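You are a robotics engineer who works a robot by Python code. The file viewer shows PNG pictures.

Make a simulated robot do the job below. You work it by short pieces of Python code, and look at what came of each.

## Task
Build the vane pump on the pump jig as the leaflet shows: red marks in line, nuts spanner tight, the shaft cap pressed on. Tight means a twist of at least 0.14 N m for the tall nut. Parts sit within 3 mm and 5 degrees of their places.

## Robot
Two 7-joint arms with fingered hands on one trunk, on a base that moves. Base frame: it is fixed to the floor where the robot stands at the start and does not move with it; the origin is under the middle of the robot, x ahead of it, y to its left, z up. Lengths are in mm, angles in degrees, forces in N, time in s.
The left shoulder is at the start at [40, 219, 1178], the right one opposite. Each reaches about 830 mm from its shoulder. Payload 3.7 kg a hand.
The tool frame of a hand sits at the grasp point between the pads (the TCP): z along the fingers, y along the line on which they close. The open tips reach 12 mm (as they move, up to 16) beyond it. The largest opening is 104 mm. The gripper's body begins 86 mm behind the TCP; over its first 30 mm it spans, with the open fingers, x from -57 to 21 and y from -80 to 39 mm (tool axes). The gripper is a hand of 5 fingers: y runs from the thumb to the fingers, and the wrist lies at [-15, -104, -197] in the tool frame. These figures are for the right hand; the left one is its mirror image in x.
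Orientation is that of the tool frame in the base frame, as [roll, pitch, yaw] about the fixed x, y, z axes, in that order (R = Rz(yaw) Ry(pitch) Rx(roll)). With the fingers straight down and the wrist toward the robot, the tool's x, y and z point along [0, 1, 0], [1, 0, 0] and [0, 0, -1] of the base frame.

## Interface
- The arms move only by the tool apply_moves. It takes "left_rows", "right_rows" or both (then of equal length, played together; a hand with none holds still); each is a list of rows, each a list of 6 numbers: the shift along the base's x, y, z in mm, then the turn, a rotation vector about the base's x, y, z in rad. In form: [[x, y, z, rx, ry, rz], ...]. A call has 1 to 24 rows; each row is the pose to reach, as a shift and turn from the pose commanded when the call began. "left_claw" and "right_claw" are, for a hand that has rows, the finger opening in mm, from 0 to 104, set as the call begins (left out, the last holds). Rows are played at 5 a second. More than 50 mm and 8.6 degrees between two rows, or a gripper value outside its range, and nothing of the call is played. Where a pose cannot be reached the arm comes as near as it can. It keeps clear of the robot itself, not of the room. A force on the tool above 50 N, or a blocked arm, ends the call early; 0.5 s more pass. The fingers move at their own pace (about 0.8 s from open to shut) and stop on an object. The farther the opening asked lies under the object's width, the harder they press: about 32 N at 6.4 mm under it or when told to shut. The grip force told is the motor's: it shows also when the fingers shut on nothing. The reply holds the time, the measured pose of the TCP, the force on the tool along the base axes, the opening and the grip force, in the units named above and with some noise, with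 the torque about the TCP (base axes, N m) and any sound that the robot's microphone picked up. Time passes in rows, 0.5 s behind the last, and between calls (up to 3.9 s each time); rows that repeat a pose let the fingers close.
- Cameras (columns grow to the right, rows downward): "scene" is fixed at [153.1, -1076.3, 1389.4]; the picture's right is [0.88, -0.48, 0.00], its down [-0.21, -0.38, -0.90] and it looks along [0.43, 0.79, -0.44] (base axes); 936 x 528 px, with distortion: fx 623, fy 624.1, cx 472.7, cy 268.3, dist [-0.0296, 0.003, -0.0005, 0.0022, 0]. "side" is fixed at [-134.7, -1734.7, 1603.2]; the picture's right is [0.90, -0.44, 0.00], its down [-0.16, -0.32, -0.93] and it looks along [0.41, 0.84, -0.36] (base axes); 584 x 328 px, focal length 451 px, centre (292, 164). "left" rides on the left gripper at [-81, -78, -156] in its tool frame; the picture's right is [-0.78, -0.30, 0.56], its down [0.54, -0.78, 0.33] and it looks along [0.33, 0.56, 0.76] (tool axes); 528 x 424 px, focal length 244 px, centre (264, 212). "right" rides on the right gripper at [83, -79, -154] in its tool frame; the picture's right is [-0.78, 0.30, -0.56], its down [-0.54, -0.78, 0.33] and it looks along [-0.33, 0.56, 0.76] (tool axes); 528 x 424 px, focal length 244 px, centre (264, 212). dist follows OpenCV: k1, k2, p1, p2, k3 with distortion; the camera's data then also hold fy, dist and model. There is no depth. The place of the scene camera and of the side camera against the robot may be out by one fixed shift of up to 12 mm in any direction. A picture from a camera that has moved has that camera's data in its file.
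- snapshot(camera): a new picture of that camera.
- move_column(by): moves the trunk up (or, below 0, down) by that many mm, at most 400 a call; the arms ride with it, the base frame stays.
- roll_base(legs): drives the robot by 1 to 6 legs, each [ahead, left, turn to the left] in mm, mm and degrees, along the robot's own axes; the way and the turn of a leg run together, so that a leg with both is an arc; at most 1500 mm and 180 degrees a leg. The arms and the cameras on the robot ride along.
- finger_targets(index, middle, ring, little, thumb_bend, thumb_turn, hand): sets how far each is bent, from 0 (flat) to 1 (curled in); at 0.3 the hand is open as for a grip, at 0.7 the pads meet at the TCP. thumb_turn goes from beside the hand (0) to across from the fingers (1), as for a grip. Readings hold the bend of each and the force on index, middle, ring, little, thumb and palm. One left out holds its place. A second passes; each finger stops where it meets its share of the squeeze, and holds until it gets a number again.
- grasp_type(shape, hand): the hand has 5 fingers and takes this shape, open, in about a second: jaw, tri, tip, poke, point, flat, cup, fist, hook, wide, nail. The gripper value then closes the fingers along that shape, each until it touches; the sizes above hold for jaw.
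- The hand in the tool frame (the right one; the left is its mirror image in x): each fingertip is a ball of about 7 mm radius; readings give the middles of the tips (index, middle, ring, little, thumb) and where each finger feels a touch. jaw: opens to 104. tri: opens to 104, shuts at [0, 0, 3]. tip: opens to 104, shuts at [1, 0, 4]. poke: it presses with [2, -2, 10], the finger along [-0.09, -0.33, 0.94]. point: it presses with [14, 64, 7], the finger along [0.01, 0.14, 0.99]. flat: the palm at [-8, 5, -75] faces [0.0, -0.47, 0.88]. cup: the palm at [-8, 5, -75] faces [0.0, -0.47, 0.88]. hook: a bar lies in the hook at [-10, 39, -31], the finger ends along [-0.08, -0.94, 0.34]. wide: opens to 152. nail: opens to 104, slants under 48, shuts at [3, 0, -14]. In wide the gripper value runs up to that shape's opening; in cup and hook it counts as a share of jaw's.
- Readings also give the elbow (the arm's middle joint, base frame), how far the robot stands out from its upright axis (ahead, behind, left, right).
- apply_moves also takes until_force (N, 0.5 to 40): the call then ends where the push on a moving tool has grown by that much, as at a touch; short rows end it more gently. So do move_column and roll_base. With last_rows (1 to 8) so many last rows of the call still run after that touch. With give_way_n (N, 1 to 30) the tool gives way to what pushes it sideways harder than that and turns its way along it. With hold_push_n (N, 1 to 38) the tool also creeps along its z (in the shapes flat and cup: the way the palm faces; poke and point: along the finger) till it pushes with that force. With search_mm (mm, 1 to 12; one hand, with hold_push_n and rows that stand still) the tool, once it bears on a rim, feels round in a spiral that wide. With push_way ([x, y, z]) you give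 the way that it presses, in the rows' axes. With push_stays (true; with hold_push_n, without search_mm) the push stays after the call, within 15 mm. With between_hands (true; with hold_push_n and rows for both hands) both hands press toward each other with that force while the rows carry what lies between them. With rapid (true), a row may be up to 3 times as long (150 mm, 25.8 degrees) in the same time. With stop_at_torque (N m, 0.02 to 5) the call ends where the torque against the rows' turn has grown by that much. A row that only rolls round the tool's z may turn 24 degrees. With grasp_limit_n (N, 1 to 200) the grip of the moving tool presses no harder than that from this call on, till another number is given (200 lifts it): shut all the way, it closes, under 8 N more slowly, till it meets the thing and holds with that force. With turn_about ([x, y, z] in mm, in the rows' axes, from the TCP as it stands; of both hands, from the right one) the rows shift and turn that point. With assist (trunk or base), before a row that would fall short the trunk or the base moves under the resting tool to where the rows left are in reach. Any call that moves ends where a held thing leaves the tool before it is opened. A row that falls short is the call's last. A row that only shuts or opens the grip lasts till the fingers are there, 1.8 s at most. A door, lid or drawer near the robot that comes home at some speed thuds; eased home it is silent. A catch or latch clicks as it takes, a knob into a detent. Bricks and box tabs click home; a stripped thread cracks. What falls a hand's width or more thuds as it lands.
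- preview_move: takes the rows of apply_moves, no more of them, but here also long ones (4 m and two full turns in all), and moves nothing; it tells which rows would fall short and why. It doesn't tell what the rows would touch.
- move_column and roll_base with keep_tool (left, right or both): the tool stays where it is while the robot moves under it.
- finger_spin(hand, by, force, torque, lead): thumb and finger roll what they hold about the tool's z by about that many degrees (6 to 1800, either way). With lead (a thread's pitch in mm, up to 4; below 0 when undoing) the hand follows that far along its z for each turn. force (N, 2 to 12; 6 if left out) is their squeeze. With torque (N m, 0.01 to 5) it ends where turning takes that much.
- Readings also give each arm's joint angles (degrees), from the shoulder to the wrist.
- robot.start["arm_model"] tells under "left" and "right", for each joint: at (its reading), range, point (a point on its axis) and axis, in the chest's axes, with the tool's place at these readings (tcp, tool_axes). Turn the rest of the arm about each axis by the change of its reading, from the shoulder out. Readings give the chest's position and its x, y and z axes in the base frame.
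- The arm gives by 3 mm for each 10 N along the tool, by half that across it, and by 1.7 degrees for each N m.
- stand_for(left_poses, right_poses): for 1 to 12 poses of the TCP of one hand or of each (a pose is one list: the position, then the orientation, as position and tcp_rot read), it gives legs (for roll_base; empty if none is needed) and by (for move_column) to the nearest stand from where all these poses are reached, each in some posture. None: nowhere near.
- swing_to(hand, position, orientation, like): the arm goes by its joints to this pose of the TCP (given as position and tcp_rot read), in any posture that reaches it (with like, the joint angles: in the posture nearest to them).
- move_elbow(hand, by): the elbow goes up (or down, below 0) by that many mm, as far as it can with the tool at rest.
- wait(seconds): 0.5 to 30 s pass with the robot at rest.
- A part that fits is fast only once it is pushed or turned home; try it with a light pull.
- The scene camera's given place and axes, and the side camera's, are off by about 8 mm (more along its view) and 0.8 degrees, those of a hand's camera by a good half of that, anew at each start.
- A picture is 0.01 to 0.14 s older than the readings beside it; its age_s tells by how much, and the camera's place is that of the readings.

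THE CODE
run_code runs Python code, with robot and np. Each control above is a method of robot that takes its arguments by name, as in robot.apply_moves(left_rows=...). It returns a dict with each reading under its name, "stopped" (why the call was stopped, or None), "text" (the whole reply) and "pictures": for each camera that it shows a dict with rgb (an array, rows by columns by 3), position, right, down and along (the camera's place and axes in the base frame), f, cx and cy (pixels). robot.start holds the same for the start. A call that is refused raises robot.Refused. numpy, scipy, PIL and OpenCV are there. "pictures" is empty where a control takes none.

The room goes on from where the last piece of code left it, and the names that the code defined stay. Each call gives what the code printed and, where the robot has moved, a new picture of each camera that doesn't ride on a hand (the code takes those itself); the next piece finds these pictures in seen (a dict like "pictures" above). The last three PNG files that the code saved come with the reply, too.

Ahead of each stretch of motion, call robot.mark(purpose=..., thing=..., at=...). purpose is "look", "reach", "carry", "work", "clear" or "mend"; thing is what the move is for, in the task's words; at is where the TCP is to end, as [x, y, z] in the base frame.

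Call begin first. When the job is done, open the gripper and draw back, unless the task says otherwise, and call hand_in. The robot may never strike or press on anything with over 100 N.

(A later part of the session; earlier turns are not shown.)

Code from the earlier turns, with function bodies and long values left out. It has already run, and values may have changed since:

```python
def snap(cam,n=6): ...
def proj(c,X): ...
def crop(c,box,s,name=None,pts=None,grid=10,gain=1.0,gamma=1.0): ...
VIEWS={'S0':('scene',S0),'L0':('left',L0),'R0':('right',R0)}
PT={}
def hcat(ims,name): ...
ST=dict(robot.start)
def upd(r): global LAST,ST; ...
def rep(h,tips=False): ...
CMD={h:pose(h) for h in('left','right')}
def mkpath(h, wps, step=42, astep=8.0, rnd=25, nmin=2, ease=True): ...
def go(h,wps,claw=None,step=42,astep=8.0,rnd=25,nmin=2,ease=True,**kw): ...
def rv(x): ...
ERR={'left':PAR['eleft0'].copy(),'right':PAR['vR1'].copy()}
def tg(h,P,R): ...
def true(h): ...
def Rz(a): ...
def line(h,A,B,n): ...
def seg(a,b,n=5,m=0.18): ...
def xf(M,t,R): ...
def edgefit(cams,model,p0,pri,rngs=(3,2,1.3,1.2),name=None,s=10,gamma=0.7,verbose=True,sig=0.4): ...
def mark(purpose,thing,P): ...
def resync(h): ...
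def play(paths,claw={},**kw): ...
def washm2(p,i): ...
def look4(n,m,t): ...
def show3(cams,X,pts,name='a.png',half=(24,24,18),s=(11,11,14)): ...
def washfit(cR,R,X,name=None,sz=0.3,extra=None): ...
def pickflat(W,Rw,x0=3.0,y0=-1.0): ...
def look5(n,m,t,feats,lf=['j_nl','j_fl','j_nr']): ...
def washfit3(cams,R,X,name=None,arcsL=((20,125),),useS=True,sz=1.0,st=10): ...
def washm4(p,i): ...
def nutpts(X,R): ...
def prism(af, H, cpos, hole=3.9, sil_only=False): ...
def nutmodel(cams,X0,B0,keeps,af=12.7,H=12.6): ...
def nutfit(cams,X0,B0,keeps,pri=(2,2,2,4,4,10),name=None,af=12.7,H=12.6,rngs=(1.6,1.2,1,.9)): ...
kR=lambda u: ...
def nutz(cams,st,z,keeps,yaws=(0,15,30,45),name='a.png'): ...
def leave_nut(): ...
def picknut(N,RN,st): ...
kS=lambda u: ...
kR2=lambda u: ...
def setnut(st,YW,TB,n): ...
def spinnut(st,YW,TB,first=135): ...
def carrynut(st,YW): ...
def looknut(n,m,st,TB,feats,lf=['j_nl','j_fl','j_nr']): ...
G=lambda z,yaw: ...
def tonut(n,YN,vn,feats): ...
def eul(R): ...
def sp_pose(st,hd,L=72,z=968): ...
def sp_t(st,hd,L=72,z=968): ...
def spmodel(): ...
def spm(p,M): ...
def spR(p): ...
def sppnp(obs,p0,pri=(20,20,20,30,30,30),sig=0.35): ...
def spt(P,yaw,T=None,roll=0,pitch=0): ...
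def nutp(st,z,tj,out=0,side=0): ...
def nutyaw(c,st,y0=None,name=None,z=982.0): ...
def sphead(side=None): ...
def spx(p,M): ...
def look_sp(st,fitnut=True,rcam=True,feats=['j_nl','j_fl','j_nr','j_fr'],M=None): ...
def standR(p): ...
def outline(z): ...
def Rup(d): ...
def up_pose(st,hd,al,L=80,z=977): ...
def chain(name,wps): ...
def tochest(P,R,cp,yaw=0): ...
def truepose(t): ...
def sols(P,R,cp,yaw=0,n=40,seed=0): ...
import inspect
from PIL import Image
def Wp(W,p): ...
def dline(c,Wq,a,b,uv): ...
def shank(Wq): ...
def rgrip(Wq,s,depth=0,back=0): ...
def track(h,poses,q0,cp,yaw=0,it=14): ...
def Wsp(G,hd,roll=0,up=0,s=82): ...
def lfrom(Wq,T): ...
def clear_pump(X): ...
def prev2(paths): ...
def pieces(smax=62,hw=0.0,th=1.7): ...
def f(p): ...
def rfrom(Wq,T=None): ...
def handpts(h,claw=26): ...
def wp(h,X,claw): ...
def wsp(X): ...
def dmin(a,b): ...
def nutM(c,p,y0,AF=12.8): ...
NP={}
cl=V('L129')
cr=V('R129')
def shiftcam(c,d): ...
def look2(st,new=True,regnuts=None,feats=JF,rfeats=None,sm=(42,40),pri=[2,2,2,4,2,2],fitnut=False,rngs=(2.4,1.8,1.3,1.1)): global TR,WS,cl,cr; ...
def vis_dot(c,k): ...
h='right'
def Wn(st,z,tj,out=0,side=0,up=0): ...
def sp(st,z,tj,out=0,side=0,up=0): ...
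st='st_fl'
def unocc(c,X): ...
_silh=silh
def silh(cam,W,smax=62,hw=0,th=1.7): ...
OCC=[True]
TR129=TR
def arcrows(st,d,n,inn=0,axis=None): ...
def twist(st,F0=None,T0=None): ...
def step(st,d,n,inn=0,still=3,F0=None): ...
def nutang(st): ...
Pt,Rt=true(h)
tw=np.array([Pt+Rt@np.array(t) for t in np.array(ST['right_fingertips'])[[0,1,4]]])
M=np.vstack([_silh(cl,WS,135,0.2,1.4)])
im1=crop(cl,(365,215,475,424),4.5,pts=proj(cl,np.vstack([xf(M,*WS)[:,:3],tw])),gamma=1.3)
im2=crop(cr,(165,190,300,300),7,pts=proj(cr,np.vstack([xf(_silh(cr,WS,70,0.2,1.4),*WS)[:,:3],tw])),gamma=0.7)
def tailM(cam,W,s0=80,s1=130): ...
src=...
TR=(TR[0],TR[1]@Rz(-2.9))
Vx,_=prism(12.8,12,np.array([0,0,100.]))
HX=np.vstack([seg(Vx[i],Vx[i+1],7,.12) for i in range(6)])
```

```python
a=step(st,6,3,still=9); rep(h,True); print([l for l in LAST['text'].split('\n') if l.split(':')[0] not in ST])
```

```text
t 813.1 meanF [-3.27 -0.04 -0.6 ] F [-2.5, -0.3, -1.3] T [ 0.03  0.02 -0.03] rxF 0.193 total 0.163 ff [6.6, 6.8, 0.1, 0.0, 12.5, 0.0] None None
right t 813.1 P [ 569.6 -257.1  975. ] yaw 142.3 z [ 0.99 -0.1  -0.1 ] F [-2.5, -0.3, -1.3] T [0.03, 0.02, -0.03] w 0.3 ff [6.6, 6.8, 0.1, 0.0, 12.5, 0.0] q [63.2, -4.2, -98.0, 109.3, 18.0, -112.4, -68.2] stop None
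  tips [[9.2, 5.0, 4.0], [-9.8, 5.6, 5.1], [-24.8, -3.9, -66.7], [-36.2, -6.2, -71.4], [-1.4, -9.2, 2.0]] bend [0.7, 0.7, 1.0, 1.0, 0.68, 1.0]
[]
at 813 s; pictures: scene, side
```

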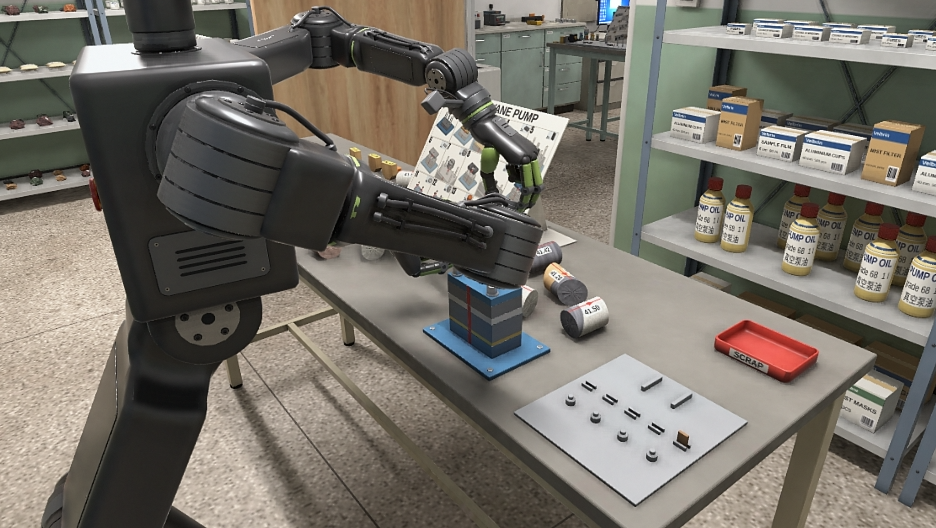

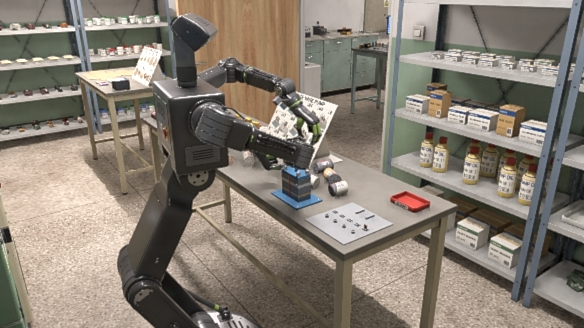

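```python
look2(st,regnuts=['st_nl'],pri=[.8,.8,.5,.3,.4,1.5])
NP['st_fl'][3]=11.5
def unhook(st,back=2.8,out=17):
    p=arcrows(st,-back,2); P,R=p[-1]; a=(R@TR[1])[:,0]
    return p+[(P+a*d,R) for d in (2,6,11.5,out)]
def chain(h,first,wps,**kw):
    sv=CMD[h]; CMD[h]=first[-1]
    try: p=mkpath(h,wps,**kw)
    finally: CMD[h]=sv
    return first+p
def nutclear(X):
    W=(X[0]+ERR['right'][:3]+X[1]@TR[0],X[1]@TR[1]); Q=np.vstack([xf(M,*W)[:,:3]+W[1]@[0,0,z0] for M,z1,z0 in pieces(120)]); out=[]
    for c,r in [(NP[k][:2],7.5) for k in NP]+[(PT['shaft'][:2],5.5)]:
        out.append(np.hypot(np.maximum(np.linalg.norm(Q[:,:2]-c,axis=1)-r,0),np.maximum(Q[:,2]-982,0)).min())
    return np.round(out,1)
def clear_body(X):
    d=Rz(-9.15)@(X-[554.2,-359.9,0]); return np.linalg.norm([max(abs(d[0])-30,0),max(abs(d[1])-53,0),max(d[2]-967.5,0)])
def check(p):
    for X in p:
        Rp=wp('right',(X[0]+ERR['right'][:3],X[1]),0)
        dn=min(np.hypot(max(np.linalg.norm(x[:2]-NP[k][:2])-7.5,0),max(x[2]-982,0))-x[3] for x in Rp for k in NP)
        print(np.round(X[0]),'nuts',nutclear(X),'hand-body %.0f hand-nuts %.0f L-R %.0f'%(min(clear_body(x[:3])-x[3] for x in Rp),dn,dmin(wp('left',true('left'),24),Rp)))
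u=unhook('st_fl'); st2='st_nl'; tj=NP[st2][3]+150
X=sp(st2,979,tj,16); up=np.array([0,0,9.])
mid=line(h,u[-1],X,2)[0]
p=chain(h,u,[(u[-1][0]+up+[-6,6,0],line(h,u[-1],X,12)[0][1]),tg('right',*rfrom((np.array([534,-303,988.]),Rz(140)))),sp(st2,986,tj-4,24),sp(st2,979,tj,20),X],step=18,astep=7.5,rnd=6)
check(p); print(len(p))
stroke=[sp(st2,979,tj-d,1.5) for d in (0,10,20,30,39)]
prev2({h:p[1::2]+[p[-1]]+stroke})
```

```text
R137 shift [[-0.01, -0.07, 0.02], [-0.33, -0.28, -0.63]] dq [ 0.12 -0.46  0.3  -0.1  -0.3   0.93] 
 jaw out 1.48 side -0.24 z 979.07 tj 101.3 up -1.0 roll -0.9 | nut 46.8 diff 24.5 TR [57.2 -8.3  2.2]
 tips [array([47.3, -2.8, -7.4]), array([66.2, -4.8, -6.8]), array([56.8, -3.1,  7.6])]
[ 572. -256.  977.] nuts [15.8  0.  72.3 68.  29.1] hand-body 30 hand-nuts 36 L-R 67
[ 570. -256.  977.] nuts [15.7  0.  72.1 67.7 28.9] hand-body 30 hand-nuts 36 L-R 68
[ 570. -255.  977.] nuts [15.8  0.  73.9 69.7 30.8] hand-body 32 hand-nuts 38 L-R 68
[ 569. -251.  977.] nuts [16.3  0.  77.6 73.7 34.6] hand-body 36 hand-nuts 41 L-R 69
[ 568. -245.  976.] nuts [17.6  0.5 82.7 79.2 39.9] hand-body 41 hand-nuts 47 L-R 71
[ 566. -240.  976.] nuts [19.6  4.8 87.8 84.7 45.3] hand-body 47 hand-nuts 52 L-R 72
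[ 563. -236.  982.] nuts [21.9  7.6 91.1 87.6 48.5] hand-body 51 hand-nuts 56 L-R 73
[ 552. -237.  985.] nuts [18.9  9.3 89.8 87.4 47.6] hand-body 50 hand-nuts 55 L-R 80
[ 539. -242.  986.] nuts [12.   8.5 85.4 85.1 44.1] hand-body 45 hand-nuts 49 L-R 90
[ 526. -247.  986.] nuts [ 6.2  9.9 82.3 84.2 42.1] hand-body 40 hand-nuts 46 L-R 102
[ 513. -252.  986.] nuts [ 3.  13.9 80.4 84.6 41.8] hand-body 37 hand-nuts 45 L-R 114
[ 500. -258.  986.] nuts [ 2.8 18.4 78.2 84.7 41.5] hand-body 37 hand-nuts 45 L-R 125
[ 490. -267.  986.] nuts [ 2.2 22.1 74.5 83.1 39.8] hand-body 37 hand-nuts 45 L-R 136
[ 479. -276.  986.] nuts [ 1.7 27.4 71.9 82.8 39.7] hand-body 39 hand-nuts 47 L-R 147
[ 469. -285.  985.] nuts [ 2.4 34.1 70.4 83.8 41.3] hand-body 42 hand-nuts 50 L-R 158
[ 458. -294.  985.] nuts [ 7.6 41.8 70.2 86.2 44.4] hand-body 48 hand-nuts 55 L-R 170
[ 458. -301.  979.] nuts [ 6.2 41.3 67.5 83.4 41.6] hand-body 47 hand-nuts 54 L-R 174
[ 461. -303.  978.] nuts [ 2.4 37.2 65.2 80.  37.7] hand-body 43 hand-nuts 50 L-R 171
18
right hand would fall short: row 8 (row 8: joint 4 at its end (1 is at the shoulder); short by 22.0 mm and 10.0 degrees; another posture of the arm reaches the last pose; with assist the robot looks for a place from which the rows are in reach)
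right fingertips at the last pose, as now bent (base frame): [[505.0, -279.0, 970.0], [496.0, -263.0, 970.0], [430.0, -283.0, 991.0], [420.0, -275.0, 994.0], [501.0, -271.0, 985.0]]
at 813 s; pictures: scene, side, a.png
```

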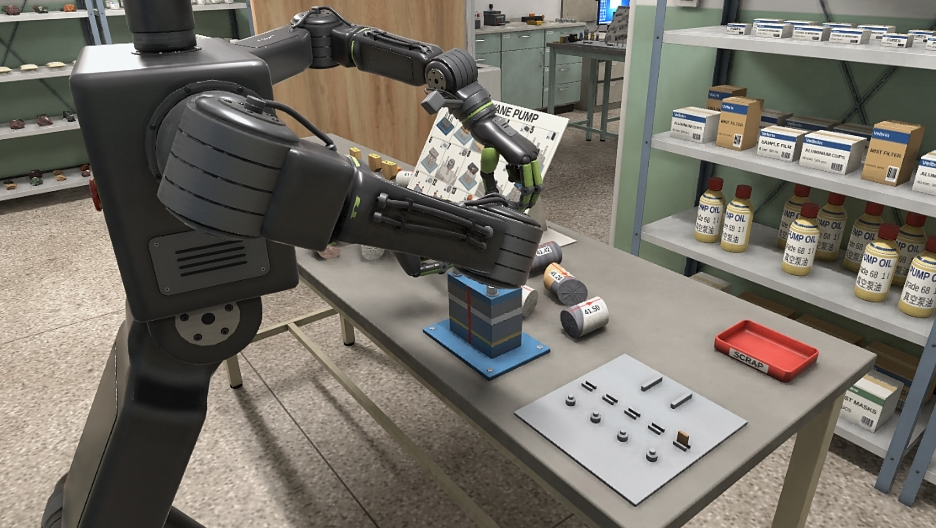

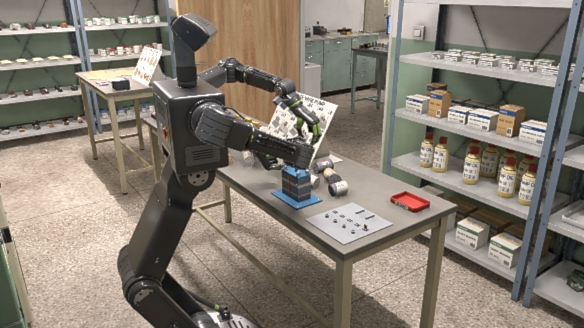

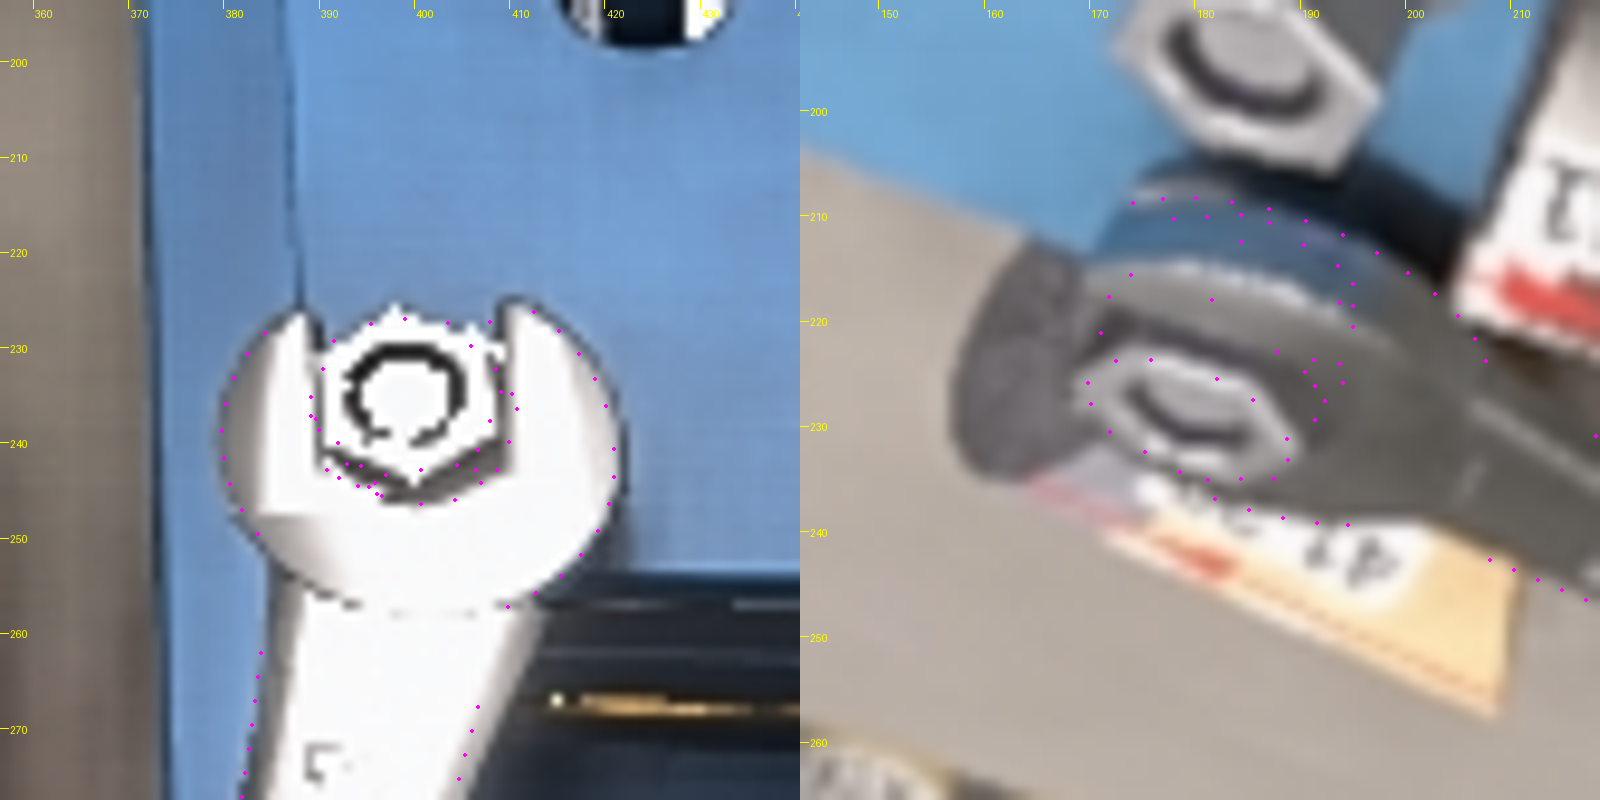

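```python
u=unhook('st_fl',2.6,16); u+=[(u[-1][0]+(u[-1][1]@TR[1])[:,0]*4+[0,0,8],u[-1][1])]*3
mark('clear','nut',u[-1])
play({h:u}); rep(h,True); print(ST['right_mean force'])
look2('st_fl',regnuts=['st_nl'],pri=[1,1,1,1,1,1.5],fitnut=True)
Image.open('a.png').save('b.png')
```

```text
right t 815.0 P [ 564.5 -237.3  981.6] yaw 142.2 z [ 0.99 -0.06 -0.1 ] F [0.4, 0.2, -0.4] T [-0.02, 0.0, 0.01] w 0.0 ff [6.8, 5.8, 0.0, 0.0, 12.1, 0.0] q [58.1, -6.2, -93.9, 108.3, 12.2, -113.7, -75.4] stop None
  tips [[7.6, 4.1, 3.8], [-9.2, 5.9, 3.5], [-24.8, -3.9, -66.7], [-36.2, -6.2, -71.4], [-1.0, -9.2, 3.2]] bend [0.7, 0.7, 1.0, 1.0, 0.69, 1.0]
[-0.41, 0.17, -0.78]
nut yaw [11.96]
R138 shift [[0.01, -0.07, 0.02], [-0.21, -0.3, -0.35]] dq [-0.64 -0.83 -0.58 -1.57 -1.73 -0.84] 
 jaw out 20.85 side -0.46 z 985.44 tj 102.9 up 0.4 roll -3.2 | nut 11.5 diff 1.4 TR [58.1 -7.7  1.7]
 tips [array([49.4, -2.5, -7.4]), array([66.3, -2.5, -8.5]), array([57.4, -4.2,  6.1])]
at 815 s; pictures: scene, side, a.png, b.png
```

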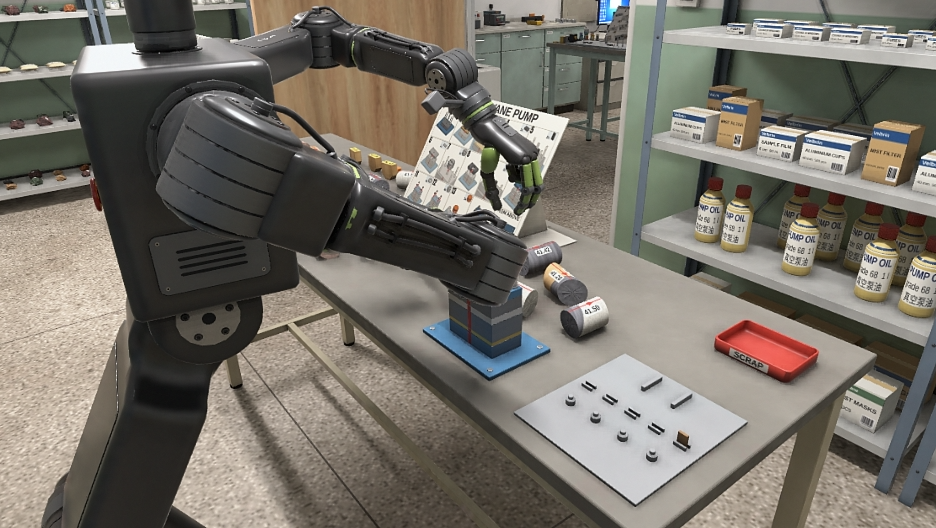

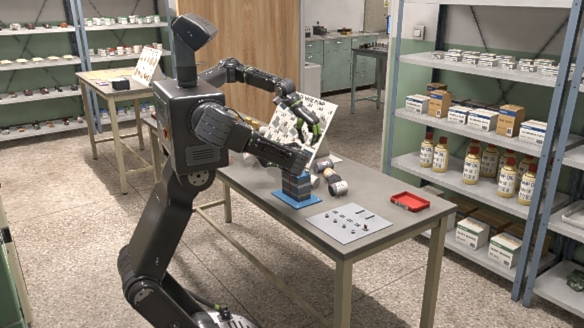

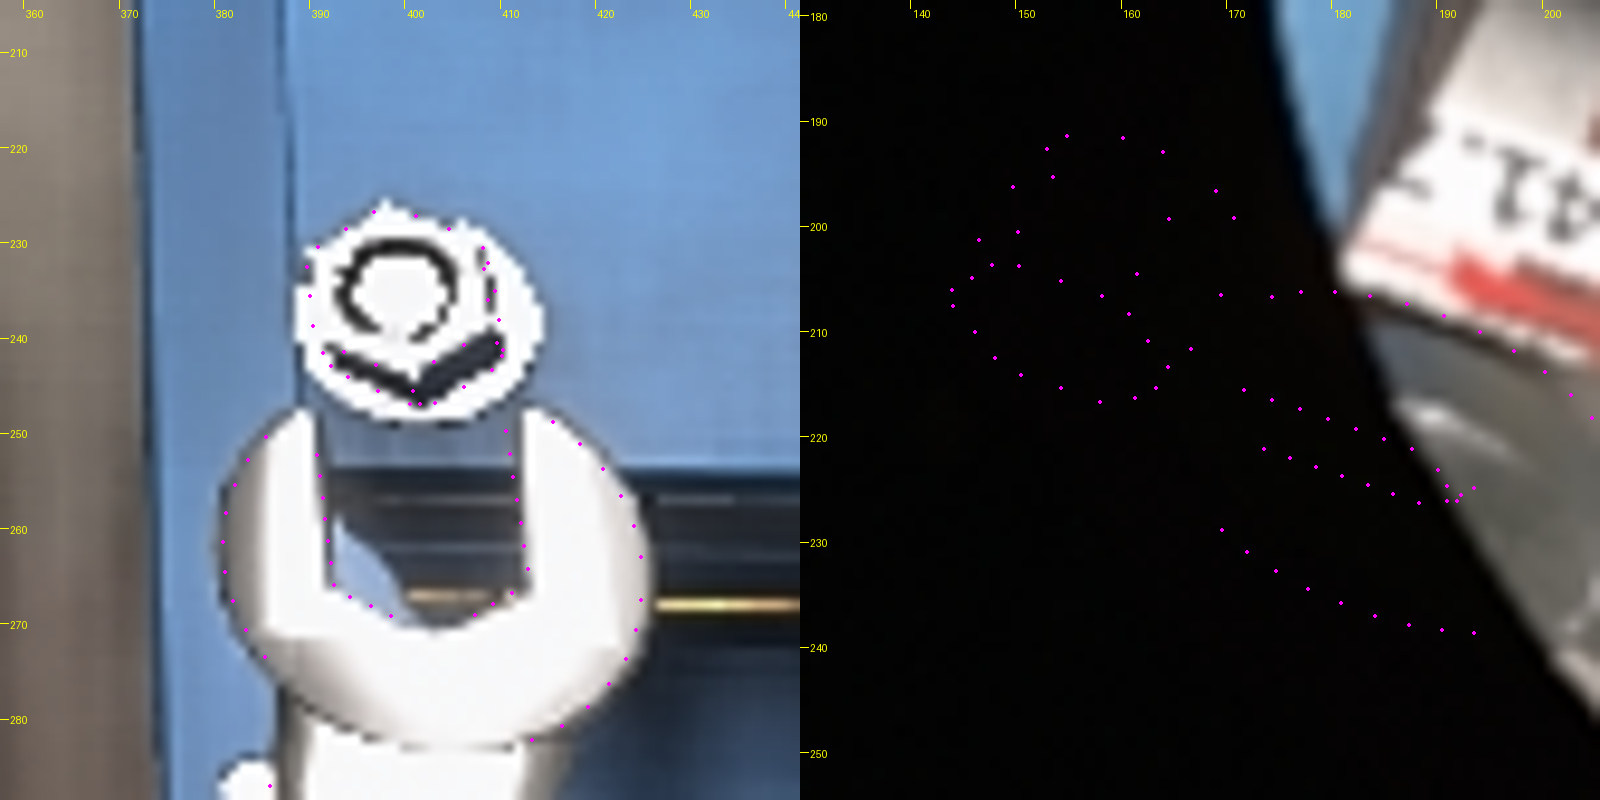

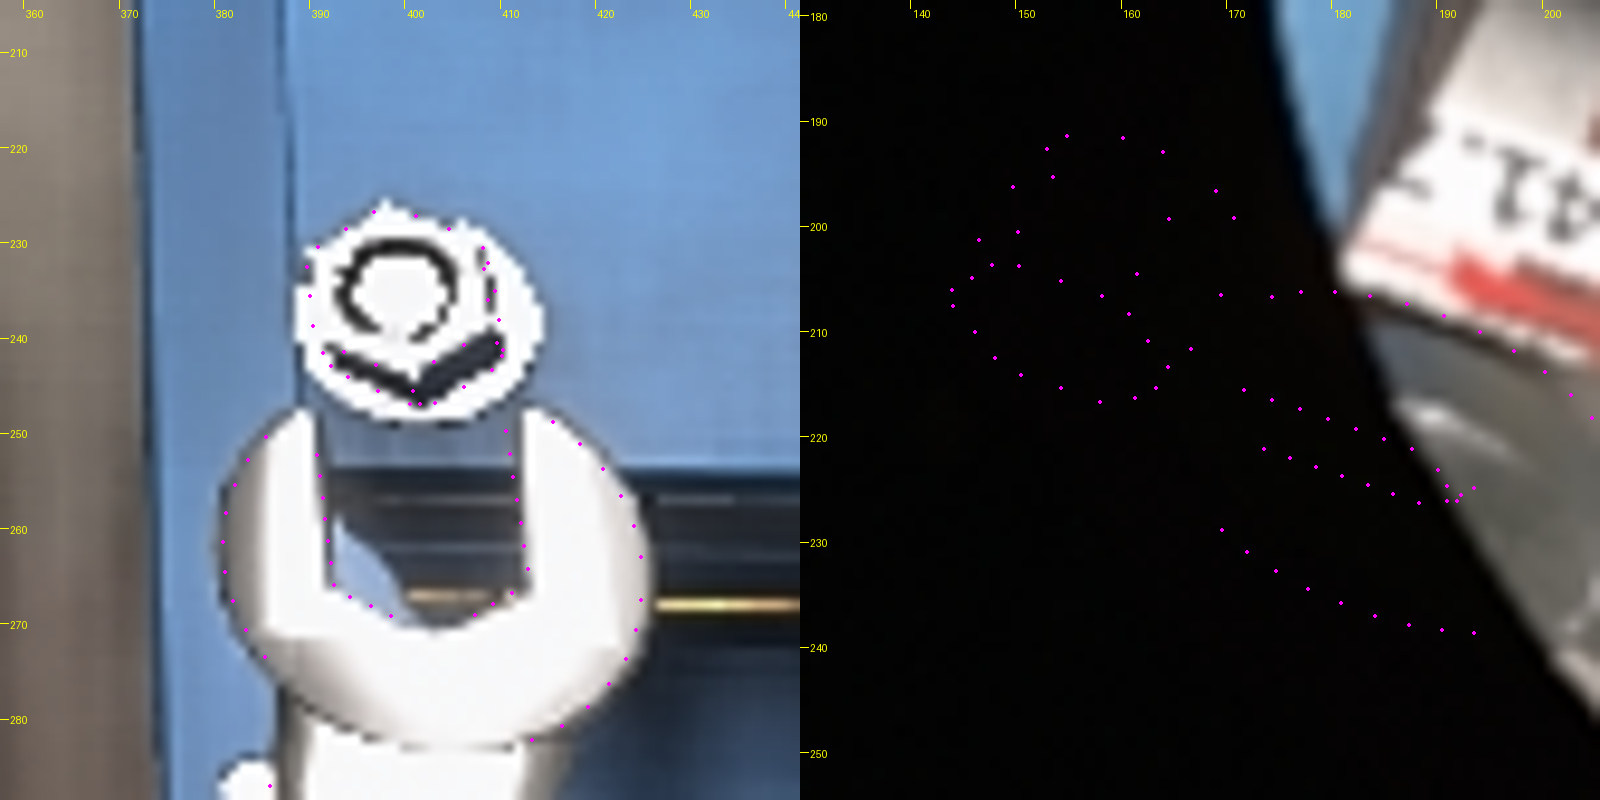

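```python
print(ST['right_elbow']); P,R=true(h); print('wrist',P+R@[-15,-104,-197],'cam',P+R@[83,-79,-154])
sd=snap('side',6); sc=snap('scene',4)
hcat([crop(VIEWS['R138'][1],(0,0,528,424),1.4,grid=0),crop(sd,(200,100,360,220),5,grid=0)],'a.png')
crop(VIEWS['L138'][1],(0,0,528,424),1.8,'b.png',grid=0)
```

```text
[474.6, -492.5, 1069.6]
wrist [ 379.35 -217.6  1106.15] cam [ 412.79 -316.08 1070.62]
at 815 s; pictures: a.png, b.png
```

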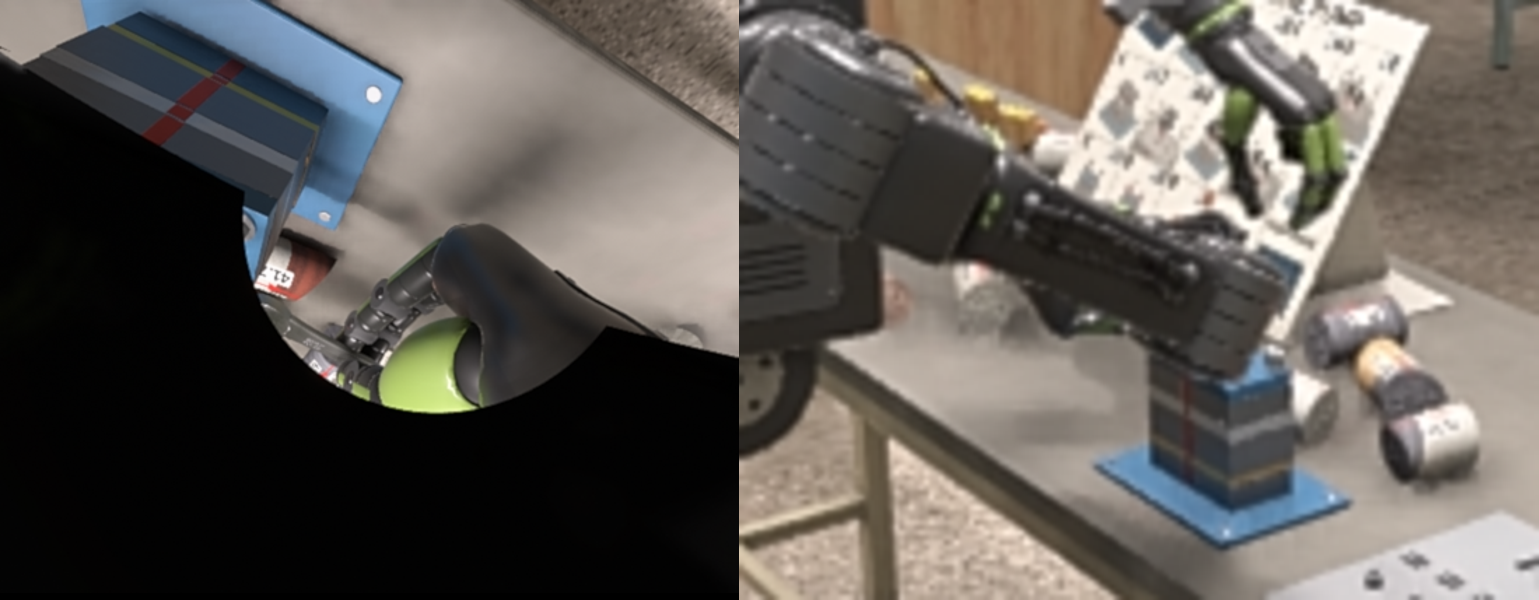

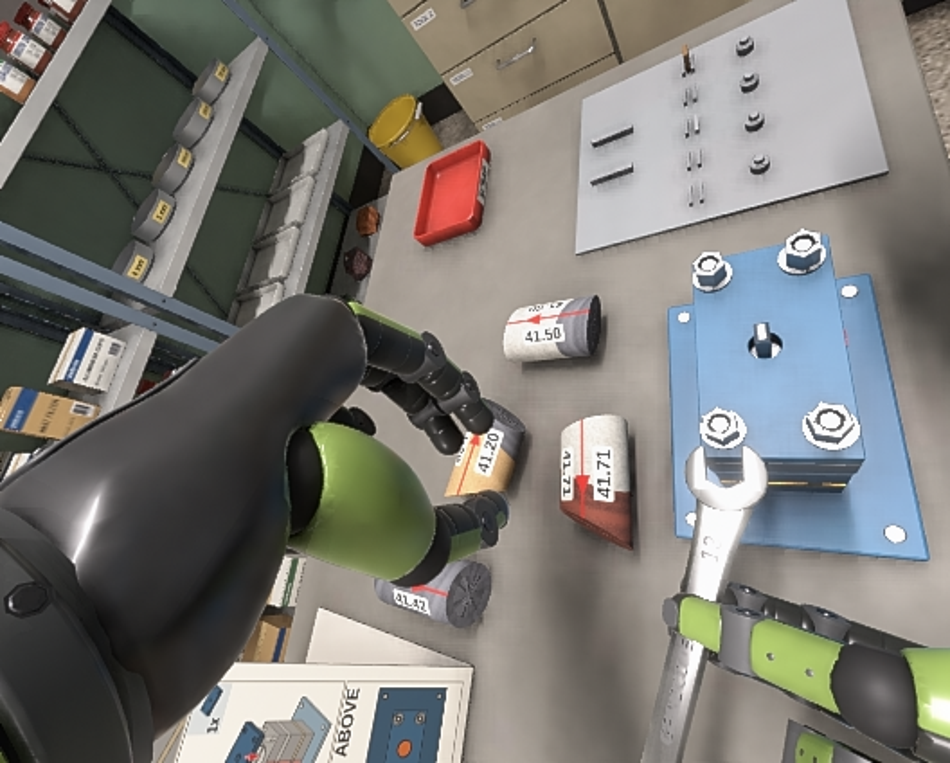

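```python
TR=(np.array([57.6,-7.0,1.5]),TR129[1]@Rz(1.0))
mark('carry','spanner',true(h)[0]+[-70,0,0])
upd(robot.roll_base(legs=[[-70,0,0]],keep_tool='left')); resync('left'); resync('right'); rep('right',True); rep('left'); print(ST['robot x, y, heading'],ST['chest position'],ST['right_elbow'])
CP=np.array(ST['chest position'])
st='st_nl'; tj=NP[st][3]+150
X=sp(st,979,tj,17)
p=mkpath(h,[tg('right',*rfrom((np.array([494,-311,984.]),Rz(145)))),sp(st,980,tj,25),X],step=12,astep=7.5,rnd=5)
check(p); print(len(p))
stroke=[sp(st,979,tj-d,1.5) for d in (0,10,20,30,41)]
prev2({h:p+stroke})
```

```text
right t 817.2 P [ 495.2 -236.4  982.1] yaw 142.5 z [ 0.99 -0.07 -0.1 ] F [1.3, -0.2, -0.9] T [-0.03, -0.01, 0.0] w 0.0 ff [6.8, 5.9, 0.1, 0.0, 12.0, 0.0] q [58.2, -6.2, -93.9, 108.2, 12.2, -113.6, -75.4] stop None
  tips [[7.6, 4.1, 3.8], [-9.2, 5.9, 3.5], [-24.8, -3.9, -66.7], [-36.2, -6.2, -71.4], [-1.0, -9.2, 3.2]] bend [0.7, 0.7, 1.0, 1.0, 0.69, 1.0]
left t 817.2 P [ 651.1 -271.5 1042.7] yaw -52.3 z [-0.01 -0.01 -1.  ] F [-0.5, -1.3, 0.2] T [-0.02, -0.01, -0.04] w 24.5 ff [0.0, 0.0, 0.1, 0.0, 0.1, 0.0] q [96.5, 33.3, -98.5, 89.5, 93.3, -48.1, 4.3] stop None
[98.8, -328.0, -0.1] [104.4, -327.1, 1236.2] [405.6, -495.2, 1070.1]
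[ 495. -240.  984.] nuts [ 22.3  54.1  98.4 111.6  68.5] hand-body 60 hand-nuts 66 L-R 133
[ 488. -245.  984.] nuts [ 19.5  52.7  95.2 108.6  65.5] hand-body 57 hand-nuts 64 L-R 139
[ 481. -250.  983.] nuts [ 17.8  51.8  91.9 106.6  63.6] hand-body 56 hand-nuts 64 L-R 146
[ 474. -255.  983.] nuts [ 17.   51.4  88.3 105.7  62.7] hand-body 56 hand-nuts 64 L-R 153
[ 467. -261.  982.] nuts [ 17.2  51.6  85.9 105.9  62.9] hand-body 56 hand-nuts 65 L-R 160
[ 460. -266.  982.] nuts [ 18.4  52.6  84.6 104.5  63.9] hand-body 58 hand-nuts 67 L-R 167
[ 457. -273.  981.] nuts [ 16.5  50.7  80.6 100.   59.3] hand-body 56 hand-nuts 65 L-R 171
[ 455. -282.  980.] nuts [13.7 48.1 76.1 94.7 53.9] hand-body 54 hand-nuts 62 L-R 174
[ 453. -291.  979.] nuts [11.7 46.5 72.8 90.6 49.6] hand-body 52 hand-nuts 60 L-R 178
[ 451. -299.  978.] nuts [10.7 46.  70.3 87.7 46.5] hand-body 52 hand-nuts 59 L-R 181
[ 455. -304.  977.] nuts [ 7.  42.2 67.6 83.8 42.1] hand-body 48 hand-nuts 55 L-R 180
[ 459. -304.  977.] nuts [ 3.4 38.1 65.8 80.8 38.6] hand-body 44 hand-nuts 51 L-R 176
12
every row is in reach
right fingertips at the last pose, as now bent (base frame): [[503.0, -277.0, 971.0], [495.0, -264.0, 971.0], [427.0, -284.0, 990.0], [417.0, -276.0, 993.0], [499.0, -271.0, 985.0]]
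at 817 s; pictures: scene, side
```

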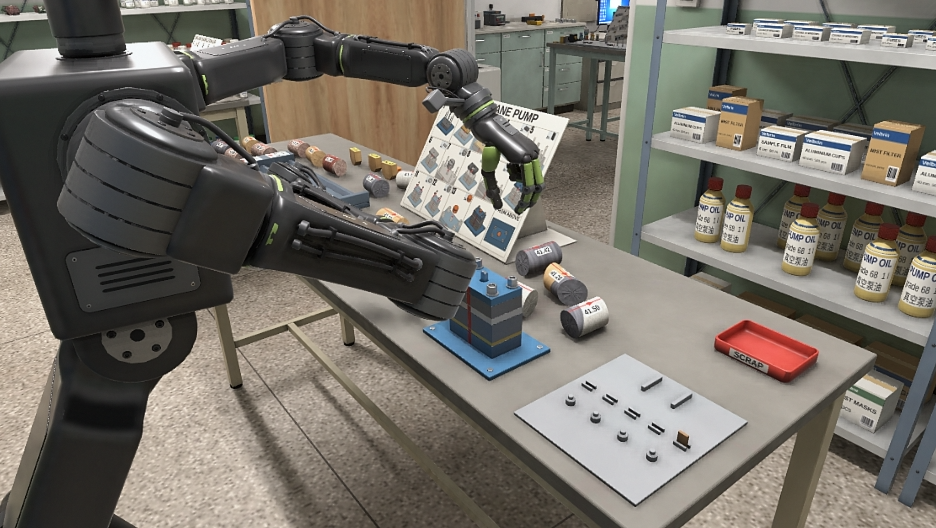

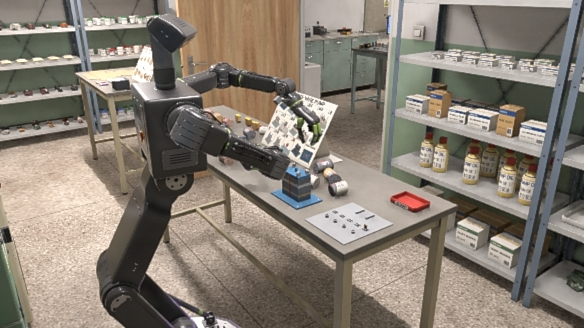

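```python
X=sp(st,979,tj,18)
p=mkpath(h,[tg('right',*rfrom((np.array([494,-311,984.]),Rz(145)))),sp(st,980,tj,25),X],step=12,astep=7.5,rnd=5)
mark('reach','nut',X); play({h:p+[p[-1]]*2}); rep(h,True); print(ST['right_mean force'],ST['right_elbow'])
look2(st,regnuts=['st_nl','st_fl'],pri=[2,2,2,2,2,2],rngs=(3.5,2.4,1.6,1.2,1.1),fitnut=True)
```

```text
right t 820.8 P [ 454.1 -304.1  976.7] yaw -132.5 z [ 0.32  0.94 -0.13] F [-0.6, -0.8, -1.3] T [0.03, 0.01, -0.03] w 0.0 ff [6.5, 6.0, 0.1, 0.0, 11.9, 0.1] q [88.1, 41.7, -118.6, 132.0, 36.9, -29.5, -132.9] stop None
  tips [[9.1, 3.9, 4.4], [-9.2, 5.9, 3.5], [-24.8, -3.9, -66.7], [-36.2, -6.2, -71.4], [0.6, -8.7, 2.2]] bend [0.7, 0.7, 1.0, 1.0, 0.68, 1.0]
[0.05, 0.14, -0.82] [387.9, -745.2, 1219.2]
nut yaw [25.59]
R139 shift [[0.09, -0.23, 0.06], [-0.43, 0.16, 0.04]] dq [-0.39 -0.71  1.33  5.88  2.55 -0.89] 
 jaw out 20.13 side 0.95 z 980.97 tj 175.5 up 0.5 roll 8.1 | nut 26.3 diff -0.8 TR [57.4 -8.2  0.5]
 tips [array([47.7, -3.7, -5.5]), array([66.1, -2.6, -5.9]), array([55.1, -1.4,  7.8])]
at 821 s; pictures: scene, side, a.png
```

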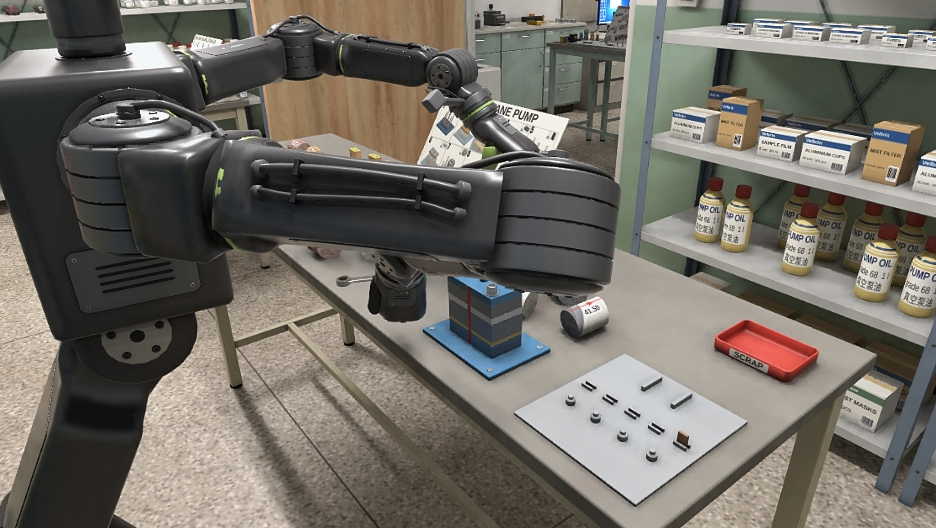

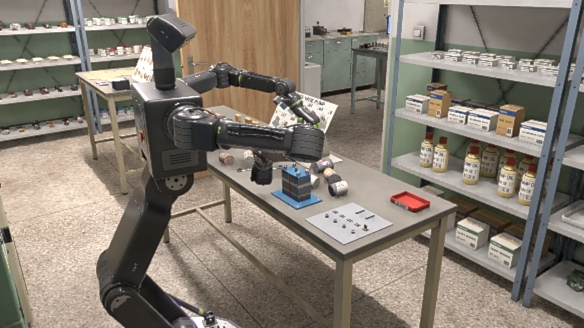

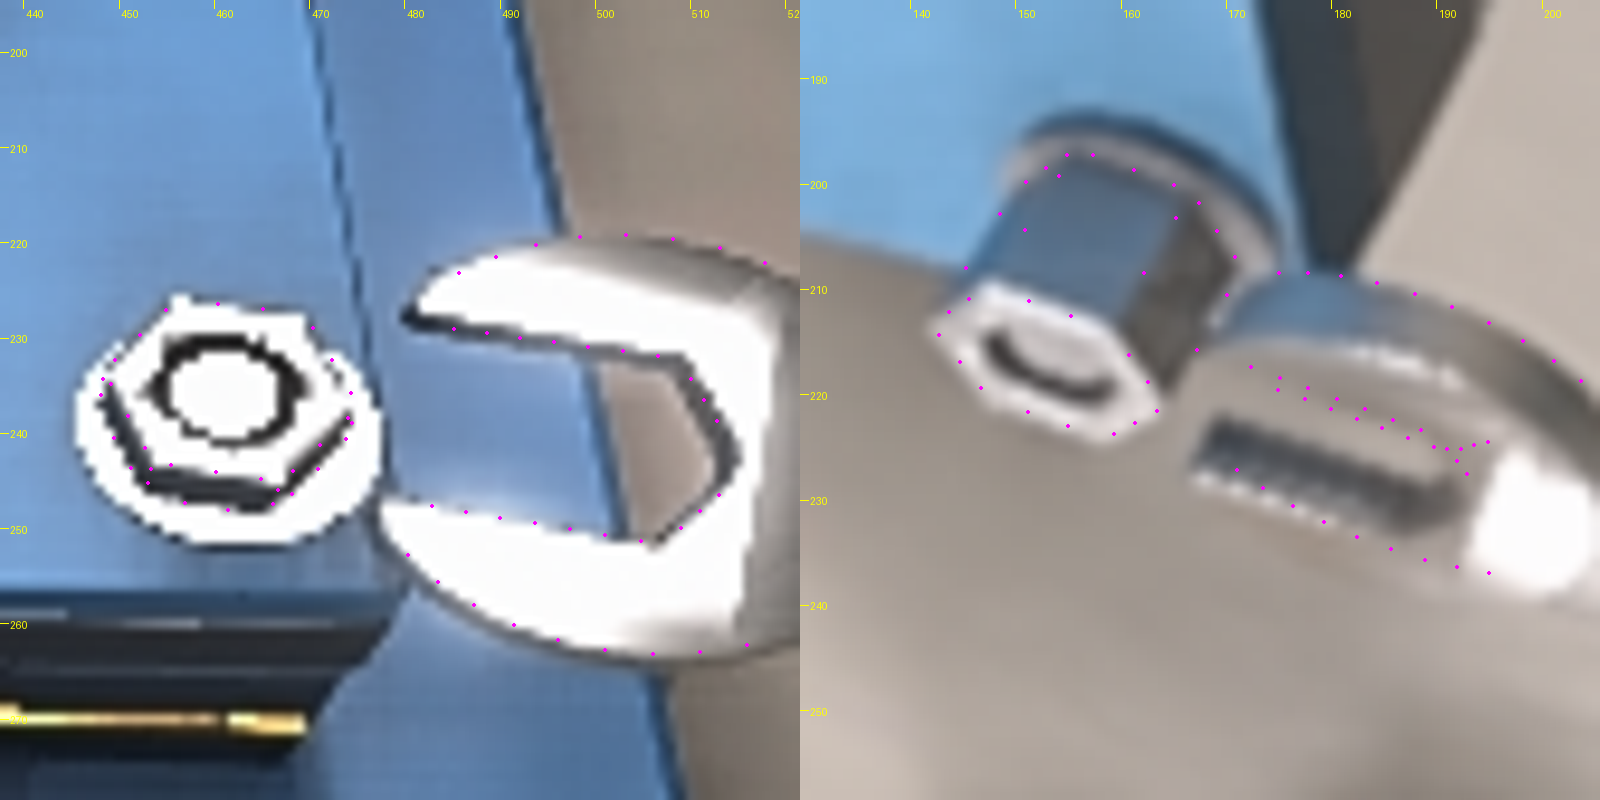

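```python
def _silh(cam,W,smax=62,hw=0,th=1.7):
    C=W[1].T@(np.array(cam['position'])-W[0]); out=[]
    for j,(M,z1,z0) in enumerate(pieces(smax,hw,th)):
        M=M.copy(); n=np.stack([M[:,4],-M[:,3]],1); fr=((C[:2]-M[:,:2])*n).sum(1)>0
        zn,zf=(z1,z0) if C[2]>-2.5 else (z0,z1)
        M[:,2]=np.where(fr,zf,zn); out.append(M)
        if j<6 and INNER[0]:
            M2=M[fr].copy(); M2[:,2]=zn
            if len(M2):
                a=proj(cam,xf(M2,*W)[:,:3]); b=proj(cam,xf(M[fr],*W)[:,:3]); out.append(M2[np.linalg.norm(a-b,axis=1)>4])
    return np.vstack(out)
INNER=[True]
TR=(np.array([57.6,-9.0,1.0]),TR129[1]@rv([0,2.5,0]))
look2(st,new=False,regnuts=['st_nl','st_fl'],pri=[2,2,2,1.5,2,2],rngs=(2.6,2.0,1.5,1.2,1.1)); print(TR)
crop(cr,(150,190,300,290),8,'b.png',pts=proj(cr,xf(_silh(cr,WS,66,.3,1.4),*WS)[:,:3]),gamma=1.3)
```

```text
R139 shift [[0.09, -0.23, 0.06], [-0.43, 0.16, 0.04]] dq [-0.19 -0.23  0.36  0.15  1.06  0.77] 
 jaw out 19.92 side 0.53 z 982.04 tj 176.2 up -2.0 roll 2.2 | nut 26.3 diff -0.1 TR [57.5 -9.3  0.7]
 tips [array([48. , -3. , -6.1]), array([66.4, -2. , -6.1]), array([55.2, -2.2,  7.5])]
(array([57.48, -9.31,  0.68]), array([[-0.96,  0.26, -0.1 ],
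       [ 0.12,  0.08, -0.99],
       [-0.25, -0.96, -0.11]]))
at 821 s; pictures: a.png, b.png
```

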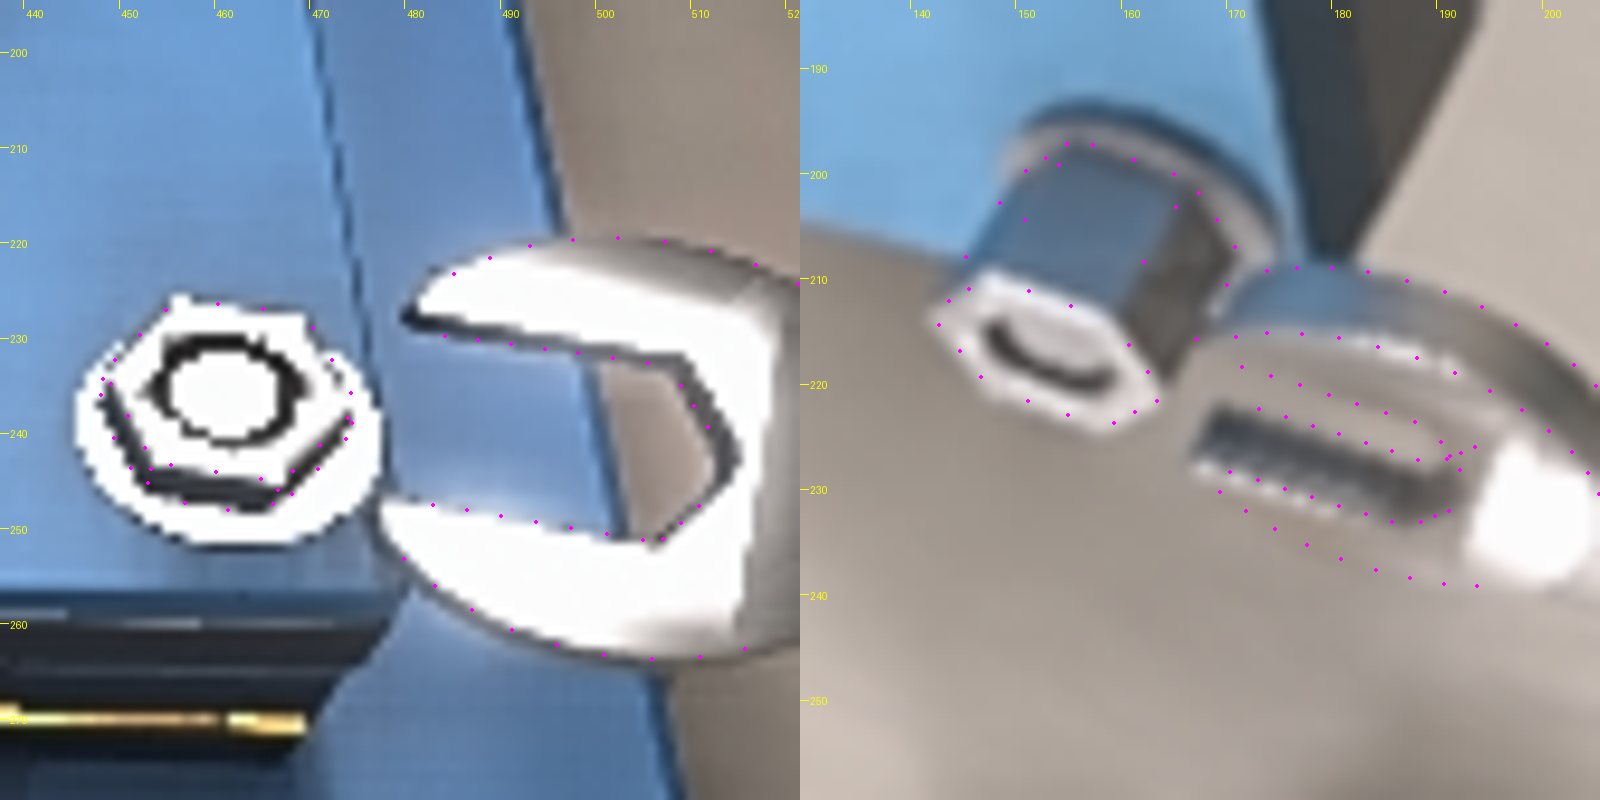

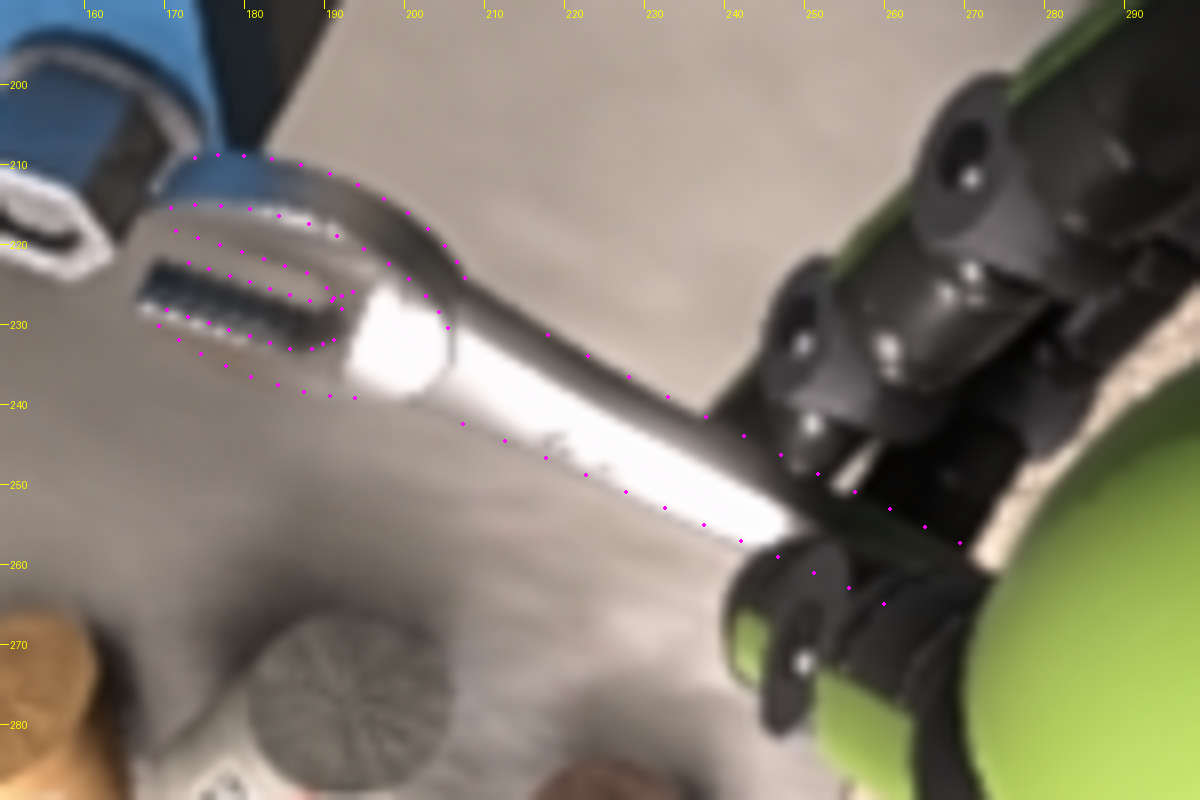

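```python
tj=176.0
X=sp(st,978.8,tj,14.8,-0.1)
go(h,[X],step=3); rep(h)
look2(st,regnuts=['st_fl'],pri=[1,1,1,.6,.8,1],rngs=(2.0,1.5,1.2,1.1))
```

```text
right t 821.8 P [ 459.2 -302.8  975.9] yaw -151.2 z [ 0.32  0.94 -0.11] F [-0.3, -0.9, -0.5] T [0.02, -0.02, -0.01] w 0.0 ff [6.5, 6.2, 0.0, 0.1, 11.9, 0.0] q [88.6, 41.9, -119.5, 130.1, 39.1, -25.1, -133.7] stop None
R140 shift [[0.12, -0.12, 0.03], [-0.25, 0.22, 0.3]] dq [-0.22 -0.48  0.25 -0.64 -0.87 -0.05] 
 jaw out 14.50 side -0.36 z 979.65 tj 176.1 up 0.7 roll -0.7 | nut 26.3 diff -0.1 TR [57.4 -9.5  0.1]
 tips [array([47.8, -3.4, -7.1]), array([66.2, -2.4, -7.4]), array([55.2, -2.7,  6.3])]
at 822 s; pictures: scene, side, a.png
```

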